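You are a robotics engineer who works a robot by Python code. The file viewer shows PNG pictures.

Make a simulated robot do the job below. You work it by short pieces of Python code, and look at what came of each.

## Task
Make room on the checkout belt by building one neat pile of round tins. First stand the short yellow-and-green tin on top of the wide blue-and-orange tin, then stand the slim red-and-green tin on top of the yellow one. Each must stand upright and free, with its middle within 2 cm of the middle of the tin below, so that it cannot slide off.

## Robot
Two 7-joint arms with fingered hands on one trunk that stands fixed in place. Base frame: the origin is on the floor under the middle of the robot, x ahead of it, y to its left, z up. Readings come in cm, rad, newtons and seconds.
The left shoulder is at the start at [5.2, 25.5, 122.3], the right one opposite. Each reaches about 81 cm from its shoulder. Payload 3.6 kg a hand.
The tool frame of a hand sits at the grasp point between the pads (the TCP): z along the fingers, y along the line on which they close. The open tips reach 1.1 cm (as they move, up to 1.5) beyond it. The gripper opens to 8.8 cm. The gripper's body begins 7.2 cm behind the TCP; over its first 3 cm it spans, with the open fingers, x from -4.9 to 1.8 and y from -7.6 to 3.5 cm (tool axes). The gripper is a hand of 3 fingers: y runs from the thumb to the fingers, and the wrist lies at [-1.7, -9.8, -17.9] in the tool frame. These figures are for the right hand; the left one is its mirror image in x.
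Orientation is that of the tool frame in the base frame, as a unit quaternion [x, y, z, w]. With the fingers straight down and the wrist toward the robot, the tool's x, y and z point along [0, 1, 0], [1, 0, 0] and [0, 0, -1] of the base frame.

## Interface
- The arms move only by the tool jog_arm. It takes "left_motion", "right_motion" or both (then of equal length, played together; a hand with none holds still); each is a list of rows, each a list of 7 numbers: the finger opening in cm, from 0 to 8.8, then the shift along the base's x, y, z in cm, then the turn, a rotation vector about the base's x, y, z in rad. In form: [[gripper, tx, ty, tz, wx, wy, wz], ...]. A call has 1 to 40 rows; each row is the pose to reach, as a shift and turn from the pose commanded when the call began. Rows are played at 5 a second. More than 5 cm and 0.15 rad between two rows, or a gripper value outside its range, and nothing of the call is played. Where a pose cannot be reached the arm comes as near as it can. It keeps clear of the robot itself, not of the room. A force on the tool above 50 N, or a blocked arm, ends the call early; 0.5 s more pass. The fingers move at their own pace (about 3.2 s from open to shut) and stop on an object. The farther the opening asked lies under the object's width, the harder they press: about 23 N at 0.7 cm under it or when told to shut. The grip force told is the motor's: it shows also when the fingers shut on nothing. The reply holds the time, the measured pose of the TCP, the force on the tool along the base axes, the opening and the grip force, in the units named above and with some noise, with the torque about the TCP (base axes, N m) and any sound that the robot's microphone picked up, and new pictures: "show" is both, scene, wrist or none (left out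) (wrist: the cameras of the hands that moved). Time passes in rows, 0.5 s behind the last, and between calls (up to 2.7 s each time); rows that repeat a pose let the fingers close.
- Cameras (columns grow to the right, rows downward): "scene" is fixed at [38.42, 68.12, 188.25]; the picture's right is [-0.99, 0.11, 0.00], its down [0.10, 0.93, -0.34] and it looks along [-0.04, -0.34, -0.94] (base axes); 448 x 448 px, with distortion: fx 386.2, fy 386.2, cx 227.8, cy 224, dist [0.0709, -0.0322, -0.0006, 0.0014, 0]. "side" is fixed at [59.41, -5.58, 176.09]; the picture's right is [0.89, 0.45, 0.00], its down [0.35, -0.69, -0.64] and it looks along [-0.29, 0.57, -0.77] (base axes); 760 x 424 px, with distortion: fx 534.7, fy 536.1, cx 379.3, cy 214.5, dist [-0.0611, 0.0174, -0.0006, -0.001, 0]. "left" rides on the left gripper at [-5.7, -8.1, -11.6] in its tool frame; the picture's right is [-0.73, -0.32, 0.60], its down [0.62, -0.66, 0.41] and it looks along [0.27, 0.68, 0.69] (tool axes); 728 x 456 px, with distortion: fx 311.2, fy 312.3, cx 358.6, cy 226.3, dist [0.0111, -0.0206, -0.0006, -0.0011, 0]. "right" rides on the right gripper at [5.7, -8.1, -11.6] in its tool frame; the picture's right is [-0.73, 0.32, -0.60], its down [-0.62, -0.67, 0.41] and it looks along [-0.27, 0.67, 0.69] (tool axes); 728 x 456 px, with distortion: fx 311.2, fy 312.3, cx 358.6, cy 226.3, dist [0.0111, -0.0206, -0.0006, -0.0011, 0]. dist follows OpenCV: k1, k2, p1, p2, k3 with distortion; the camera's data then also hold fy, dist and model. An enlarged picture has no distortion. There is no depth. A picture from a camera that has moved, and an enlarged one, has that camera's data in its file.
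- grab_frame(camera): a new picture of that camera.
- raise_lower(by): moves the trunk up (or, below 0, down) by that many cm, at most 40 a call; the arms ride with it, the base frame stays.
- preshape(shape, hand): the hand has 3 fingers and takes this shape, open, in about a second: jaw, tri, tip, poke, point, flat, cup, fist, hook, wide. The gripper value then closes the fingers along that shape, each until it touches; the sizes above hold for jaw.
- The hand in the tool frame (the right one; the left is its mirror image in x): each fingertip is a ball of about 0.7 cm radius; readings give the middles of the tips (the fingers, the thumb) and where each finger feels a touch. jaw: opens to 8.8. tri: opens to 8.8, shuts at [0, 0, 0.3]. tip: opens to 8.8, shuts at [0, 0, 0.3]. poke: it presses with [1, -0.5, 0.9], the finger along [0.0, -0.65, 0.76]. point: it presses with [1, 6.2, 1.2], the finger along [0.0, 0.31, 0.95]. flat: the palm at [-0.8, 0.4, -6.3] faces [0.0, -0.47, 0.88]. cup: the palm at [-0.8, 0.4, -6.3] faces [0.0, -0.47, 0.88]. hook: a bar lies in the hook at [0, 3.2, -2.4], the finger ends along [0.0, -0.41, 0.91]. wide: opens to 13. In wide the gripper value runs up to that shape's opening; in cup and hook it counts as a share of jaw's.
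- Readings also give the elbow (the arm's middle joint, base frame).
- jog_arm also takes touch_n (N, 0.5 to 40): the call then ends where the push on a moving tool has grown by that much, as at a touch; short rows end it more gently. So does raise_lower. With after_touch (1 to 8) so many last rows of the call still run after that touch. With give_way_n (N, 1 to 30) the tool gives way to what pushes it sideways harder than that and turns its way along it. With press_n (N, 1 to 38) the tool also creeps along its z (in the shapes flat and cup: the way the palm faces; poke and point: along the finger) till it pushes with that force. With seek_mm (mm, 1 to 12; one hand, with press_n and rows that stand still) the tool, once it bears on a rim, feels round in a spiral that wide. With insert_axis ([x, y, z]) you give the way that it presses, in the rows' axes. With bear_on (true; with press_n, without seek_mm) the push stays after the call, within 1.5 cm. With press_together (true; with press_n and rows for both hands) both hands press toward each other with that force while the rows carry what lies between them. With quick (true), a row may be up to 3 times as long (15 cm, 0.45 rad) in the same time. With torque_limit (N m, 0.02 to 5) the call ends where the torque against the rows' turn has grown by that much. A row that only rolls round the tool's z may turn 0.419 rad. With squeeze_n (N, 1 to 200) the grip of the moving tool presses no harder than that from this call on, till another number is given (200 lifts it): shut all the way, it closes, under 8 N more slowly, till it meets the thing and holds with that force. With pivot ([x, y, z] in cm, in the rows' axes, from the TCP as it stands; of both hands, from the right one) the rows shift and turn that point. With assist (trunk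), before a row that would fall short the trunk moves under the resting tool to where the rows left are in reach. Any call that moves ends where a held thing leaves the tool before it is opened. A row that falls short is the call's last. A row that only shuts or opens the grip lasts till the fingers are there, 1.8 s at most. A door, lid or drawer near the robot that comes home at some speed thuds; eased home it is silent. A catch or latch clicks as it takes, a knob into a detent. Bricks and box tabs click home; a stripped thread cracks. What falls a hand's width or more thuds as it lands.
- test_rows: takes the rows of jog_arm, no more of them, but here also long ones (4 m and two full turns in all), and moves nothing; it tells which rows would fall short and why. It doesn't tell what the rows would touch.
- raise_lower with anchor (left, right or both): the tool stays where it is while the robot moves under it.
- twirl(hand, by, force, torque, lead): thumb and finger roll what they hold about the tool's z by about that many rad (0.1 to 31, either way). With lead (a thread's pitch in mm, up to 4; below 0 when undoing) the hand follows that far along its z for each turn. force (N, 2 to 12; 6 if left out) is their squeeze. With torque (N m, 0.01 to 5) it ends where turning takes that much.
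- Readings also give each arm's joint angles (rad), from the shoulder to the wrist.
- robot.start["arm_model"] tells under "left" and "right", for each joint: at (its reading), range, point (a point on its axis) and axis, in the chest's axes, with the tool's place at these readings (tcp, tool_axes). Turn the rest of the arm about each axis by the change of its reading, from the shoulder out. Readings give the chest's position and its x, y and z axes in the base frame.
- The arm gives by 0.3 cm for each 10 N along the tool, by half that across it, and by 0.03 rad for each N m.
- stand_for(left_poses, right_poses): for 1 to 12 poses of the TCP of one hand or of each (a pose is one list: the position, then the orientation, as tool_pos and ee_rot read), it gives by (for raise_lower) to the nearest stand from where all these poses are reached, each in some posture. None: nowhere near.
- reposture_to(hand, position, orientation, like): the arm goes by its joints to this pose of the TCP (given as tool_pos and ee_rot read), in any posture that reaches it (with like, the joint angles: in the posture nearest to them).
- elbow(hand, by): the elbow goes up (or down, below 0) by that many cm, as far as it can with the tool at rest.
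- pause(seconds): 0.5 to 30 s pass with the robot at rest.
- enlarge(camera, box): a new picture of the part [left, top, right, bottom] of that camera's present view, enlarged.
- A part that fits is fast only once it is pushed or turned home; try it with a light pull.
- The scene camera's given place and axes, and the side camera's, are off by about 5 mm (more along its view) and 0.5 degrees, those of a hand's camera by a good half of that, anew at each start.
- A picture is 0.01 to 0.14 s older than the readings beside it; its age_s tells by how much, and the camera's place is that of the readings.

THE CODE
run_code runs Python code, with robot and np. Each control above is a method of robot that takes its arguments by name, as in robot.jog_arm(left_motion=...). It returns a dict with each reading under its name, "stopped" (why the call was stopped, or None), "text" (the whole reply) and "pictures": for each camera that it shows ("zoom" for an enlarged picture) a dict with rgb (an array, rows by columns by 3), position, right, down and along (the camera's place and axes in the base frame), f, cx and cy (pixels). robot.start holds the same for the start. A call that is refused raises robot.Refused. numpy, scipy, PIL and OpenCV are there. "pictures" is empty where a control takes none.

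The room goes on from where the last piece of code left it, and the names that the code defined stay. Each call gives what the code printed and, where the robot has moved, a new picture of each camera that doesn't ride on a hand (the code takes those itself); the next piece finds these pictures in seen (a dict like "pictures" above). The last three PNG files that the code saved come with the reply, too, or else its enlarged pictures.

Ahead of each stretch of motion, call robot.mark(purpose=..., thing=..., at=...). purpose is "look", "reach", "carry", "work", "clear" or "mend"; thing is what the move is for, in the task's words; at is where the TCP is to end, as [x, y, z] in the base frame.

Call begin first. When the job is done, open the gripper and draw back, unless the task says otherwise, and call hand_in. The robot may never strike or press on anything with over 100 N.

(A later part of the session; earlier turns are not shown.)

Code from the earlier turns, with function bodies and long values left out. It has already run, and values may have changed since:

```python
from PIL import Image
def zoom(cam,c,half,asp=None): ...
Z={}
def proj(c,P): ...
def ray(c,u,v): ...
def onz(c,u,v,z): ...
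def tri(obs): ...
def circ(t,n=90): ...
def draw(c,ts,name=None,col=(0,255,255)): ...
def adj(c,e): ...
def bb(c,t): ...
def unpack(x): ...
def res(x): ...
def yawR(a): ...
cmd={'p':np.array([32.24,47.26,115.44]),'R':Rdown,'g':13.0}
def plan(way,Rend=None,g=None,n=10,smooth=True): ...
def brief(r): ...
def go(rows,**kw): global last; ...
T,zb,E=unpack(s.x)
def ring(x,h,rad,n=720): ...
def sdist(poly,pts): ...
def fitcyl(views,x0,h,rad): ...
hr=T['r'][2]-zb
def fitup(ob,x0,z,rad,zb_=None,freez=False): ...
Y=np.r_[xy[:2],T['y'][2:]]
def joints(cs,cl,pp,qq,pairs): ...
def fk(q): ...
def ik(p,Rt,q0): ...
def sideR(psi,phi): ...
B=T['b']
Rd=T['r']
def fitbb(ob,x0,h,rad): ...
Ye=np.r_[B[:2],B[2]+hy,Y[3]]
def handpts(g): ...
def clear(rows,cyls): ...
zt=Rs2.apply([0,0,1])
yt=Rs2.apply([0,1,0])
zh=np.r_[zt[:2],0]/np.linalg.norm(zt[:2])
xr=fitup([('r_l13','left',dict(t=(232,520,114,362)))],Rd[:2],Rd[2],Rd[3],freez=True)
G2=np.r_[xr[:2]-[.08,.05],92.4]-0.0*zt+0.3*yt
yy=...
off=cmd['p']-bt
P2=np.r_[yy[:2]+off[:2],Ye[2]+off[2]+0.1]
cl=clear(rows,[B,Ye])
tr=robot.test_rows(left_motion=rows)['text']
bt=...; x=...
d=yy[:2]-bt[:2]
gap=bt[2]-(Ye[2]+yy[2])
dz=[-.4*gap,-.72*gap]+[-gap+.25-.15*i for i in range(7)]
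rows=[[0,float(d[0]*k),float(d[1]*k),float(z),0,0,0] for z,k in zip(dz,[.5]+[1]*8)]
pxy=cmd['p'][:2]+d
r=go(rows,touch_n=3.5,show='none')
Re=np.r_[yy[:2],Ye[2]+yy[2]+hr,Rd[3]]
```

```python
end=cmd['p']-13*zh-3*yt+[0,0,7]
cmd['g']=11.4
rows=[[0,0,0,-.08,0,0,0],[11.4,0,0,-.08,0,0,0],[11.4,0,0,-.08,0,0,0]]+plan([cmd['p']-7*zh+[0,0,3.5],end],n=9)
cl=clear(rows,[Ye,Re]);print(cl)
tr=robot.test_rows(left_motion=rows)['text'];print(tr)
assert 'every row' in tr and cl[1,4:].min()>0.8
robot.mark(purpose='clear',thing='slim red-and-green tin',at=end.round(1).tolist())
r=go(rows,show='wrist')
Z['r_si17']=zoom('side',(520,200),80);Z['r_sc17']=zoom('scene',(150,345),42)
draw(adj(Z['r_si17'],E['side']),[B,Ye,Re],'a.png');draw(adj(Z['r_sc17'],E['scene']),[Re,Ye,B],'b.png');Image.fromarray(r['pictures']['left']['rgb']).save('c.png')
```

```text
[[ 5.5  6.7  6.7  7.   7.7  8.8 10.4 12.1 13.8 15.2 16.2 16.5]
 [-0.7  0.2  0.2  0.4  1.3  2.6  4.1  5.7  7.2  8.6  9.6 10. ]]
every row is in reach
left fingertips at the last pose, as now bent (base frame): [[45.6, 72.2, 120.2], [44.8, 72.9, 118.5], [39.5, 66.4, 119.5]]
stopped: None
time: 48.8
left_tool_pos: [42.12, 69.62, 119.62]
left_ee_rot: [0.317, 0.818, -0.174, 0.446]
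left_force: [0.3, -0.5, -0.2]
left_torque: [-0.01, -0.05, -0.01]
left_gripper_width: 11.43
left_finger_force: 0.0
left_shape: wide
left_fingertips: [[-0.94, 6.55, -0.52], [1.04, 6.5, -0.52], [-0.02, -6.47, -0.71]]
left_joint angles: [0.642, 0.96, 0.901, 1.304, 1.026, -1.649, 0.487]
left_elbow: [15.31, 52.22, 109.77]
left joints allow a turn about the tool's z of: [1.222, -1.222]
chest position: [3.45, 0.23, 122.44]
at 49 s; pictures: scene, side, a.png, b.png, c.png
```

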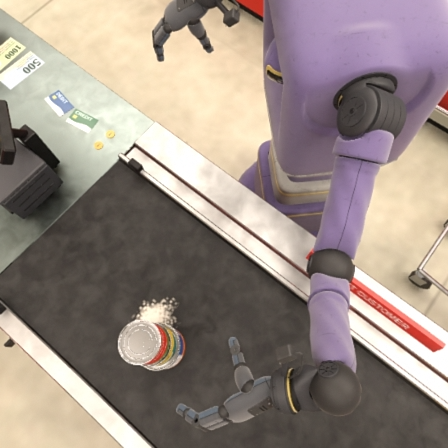

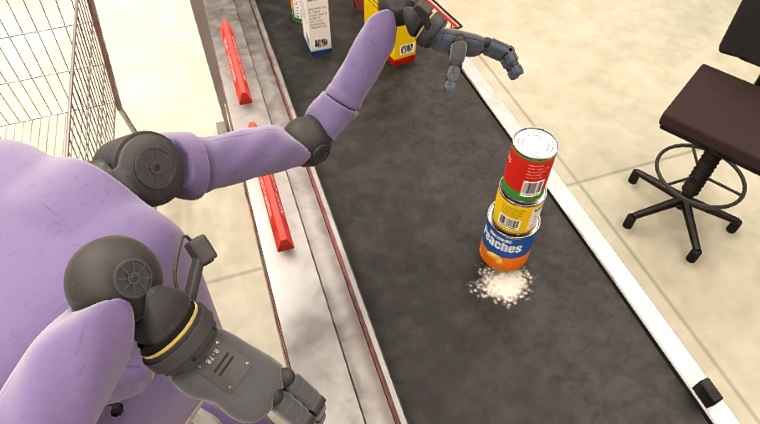

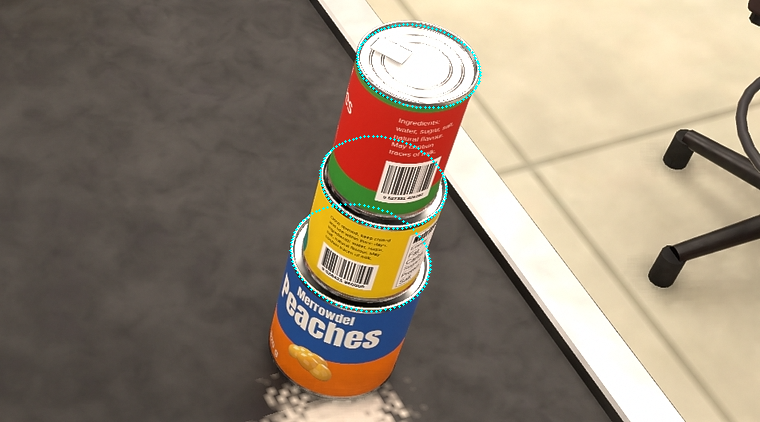

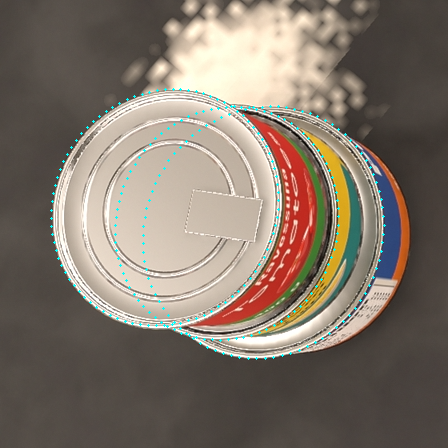

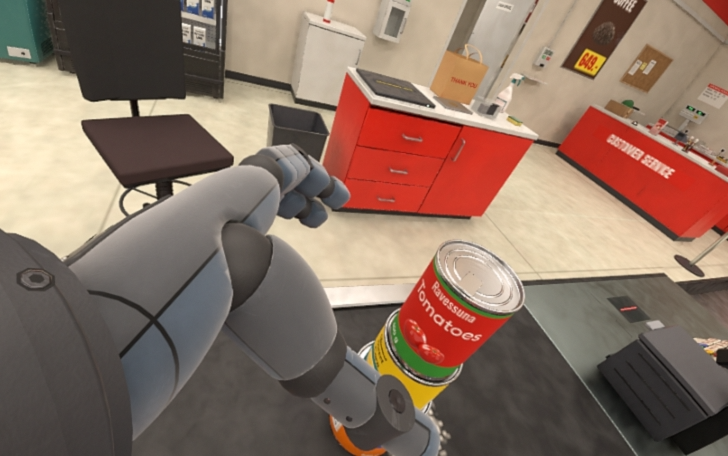

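Request:
hand_in()

```text
Handed in.
```

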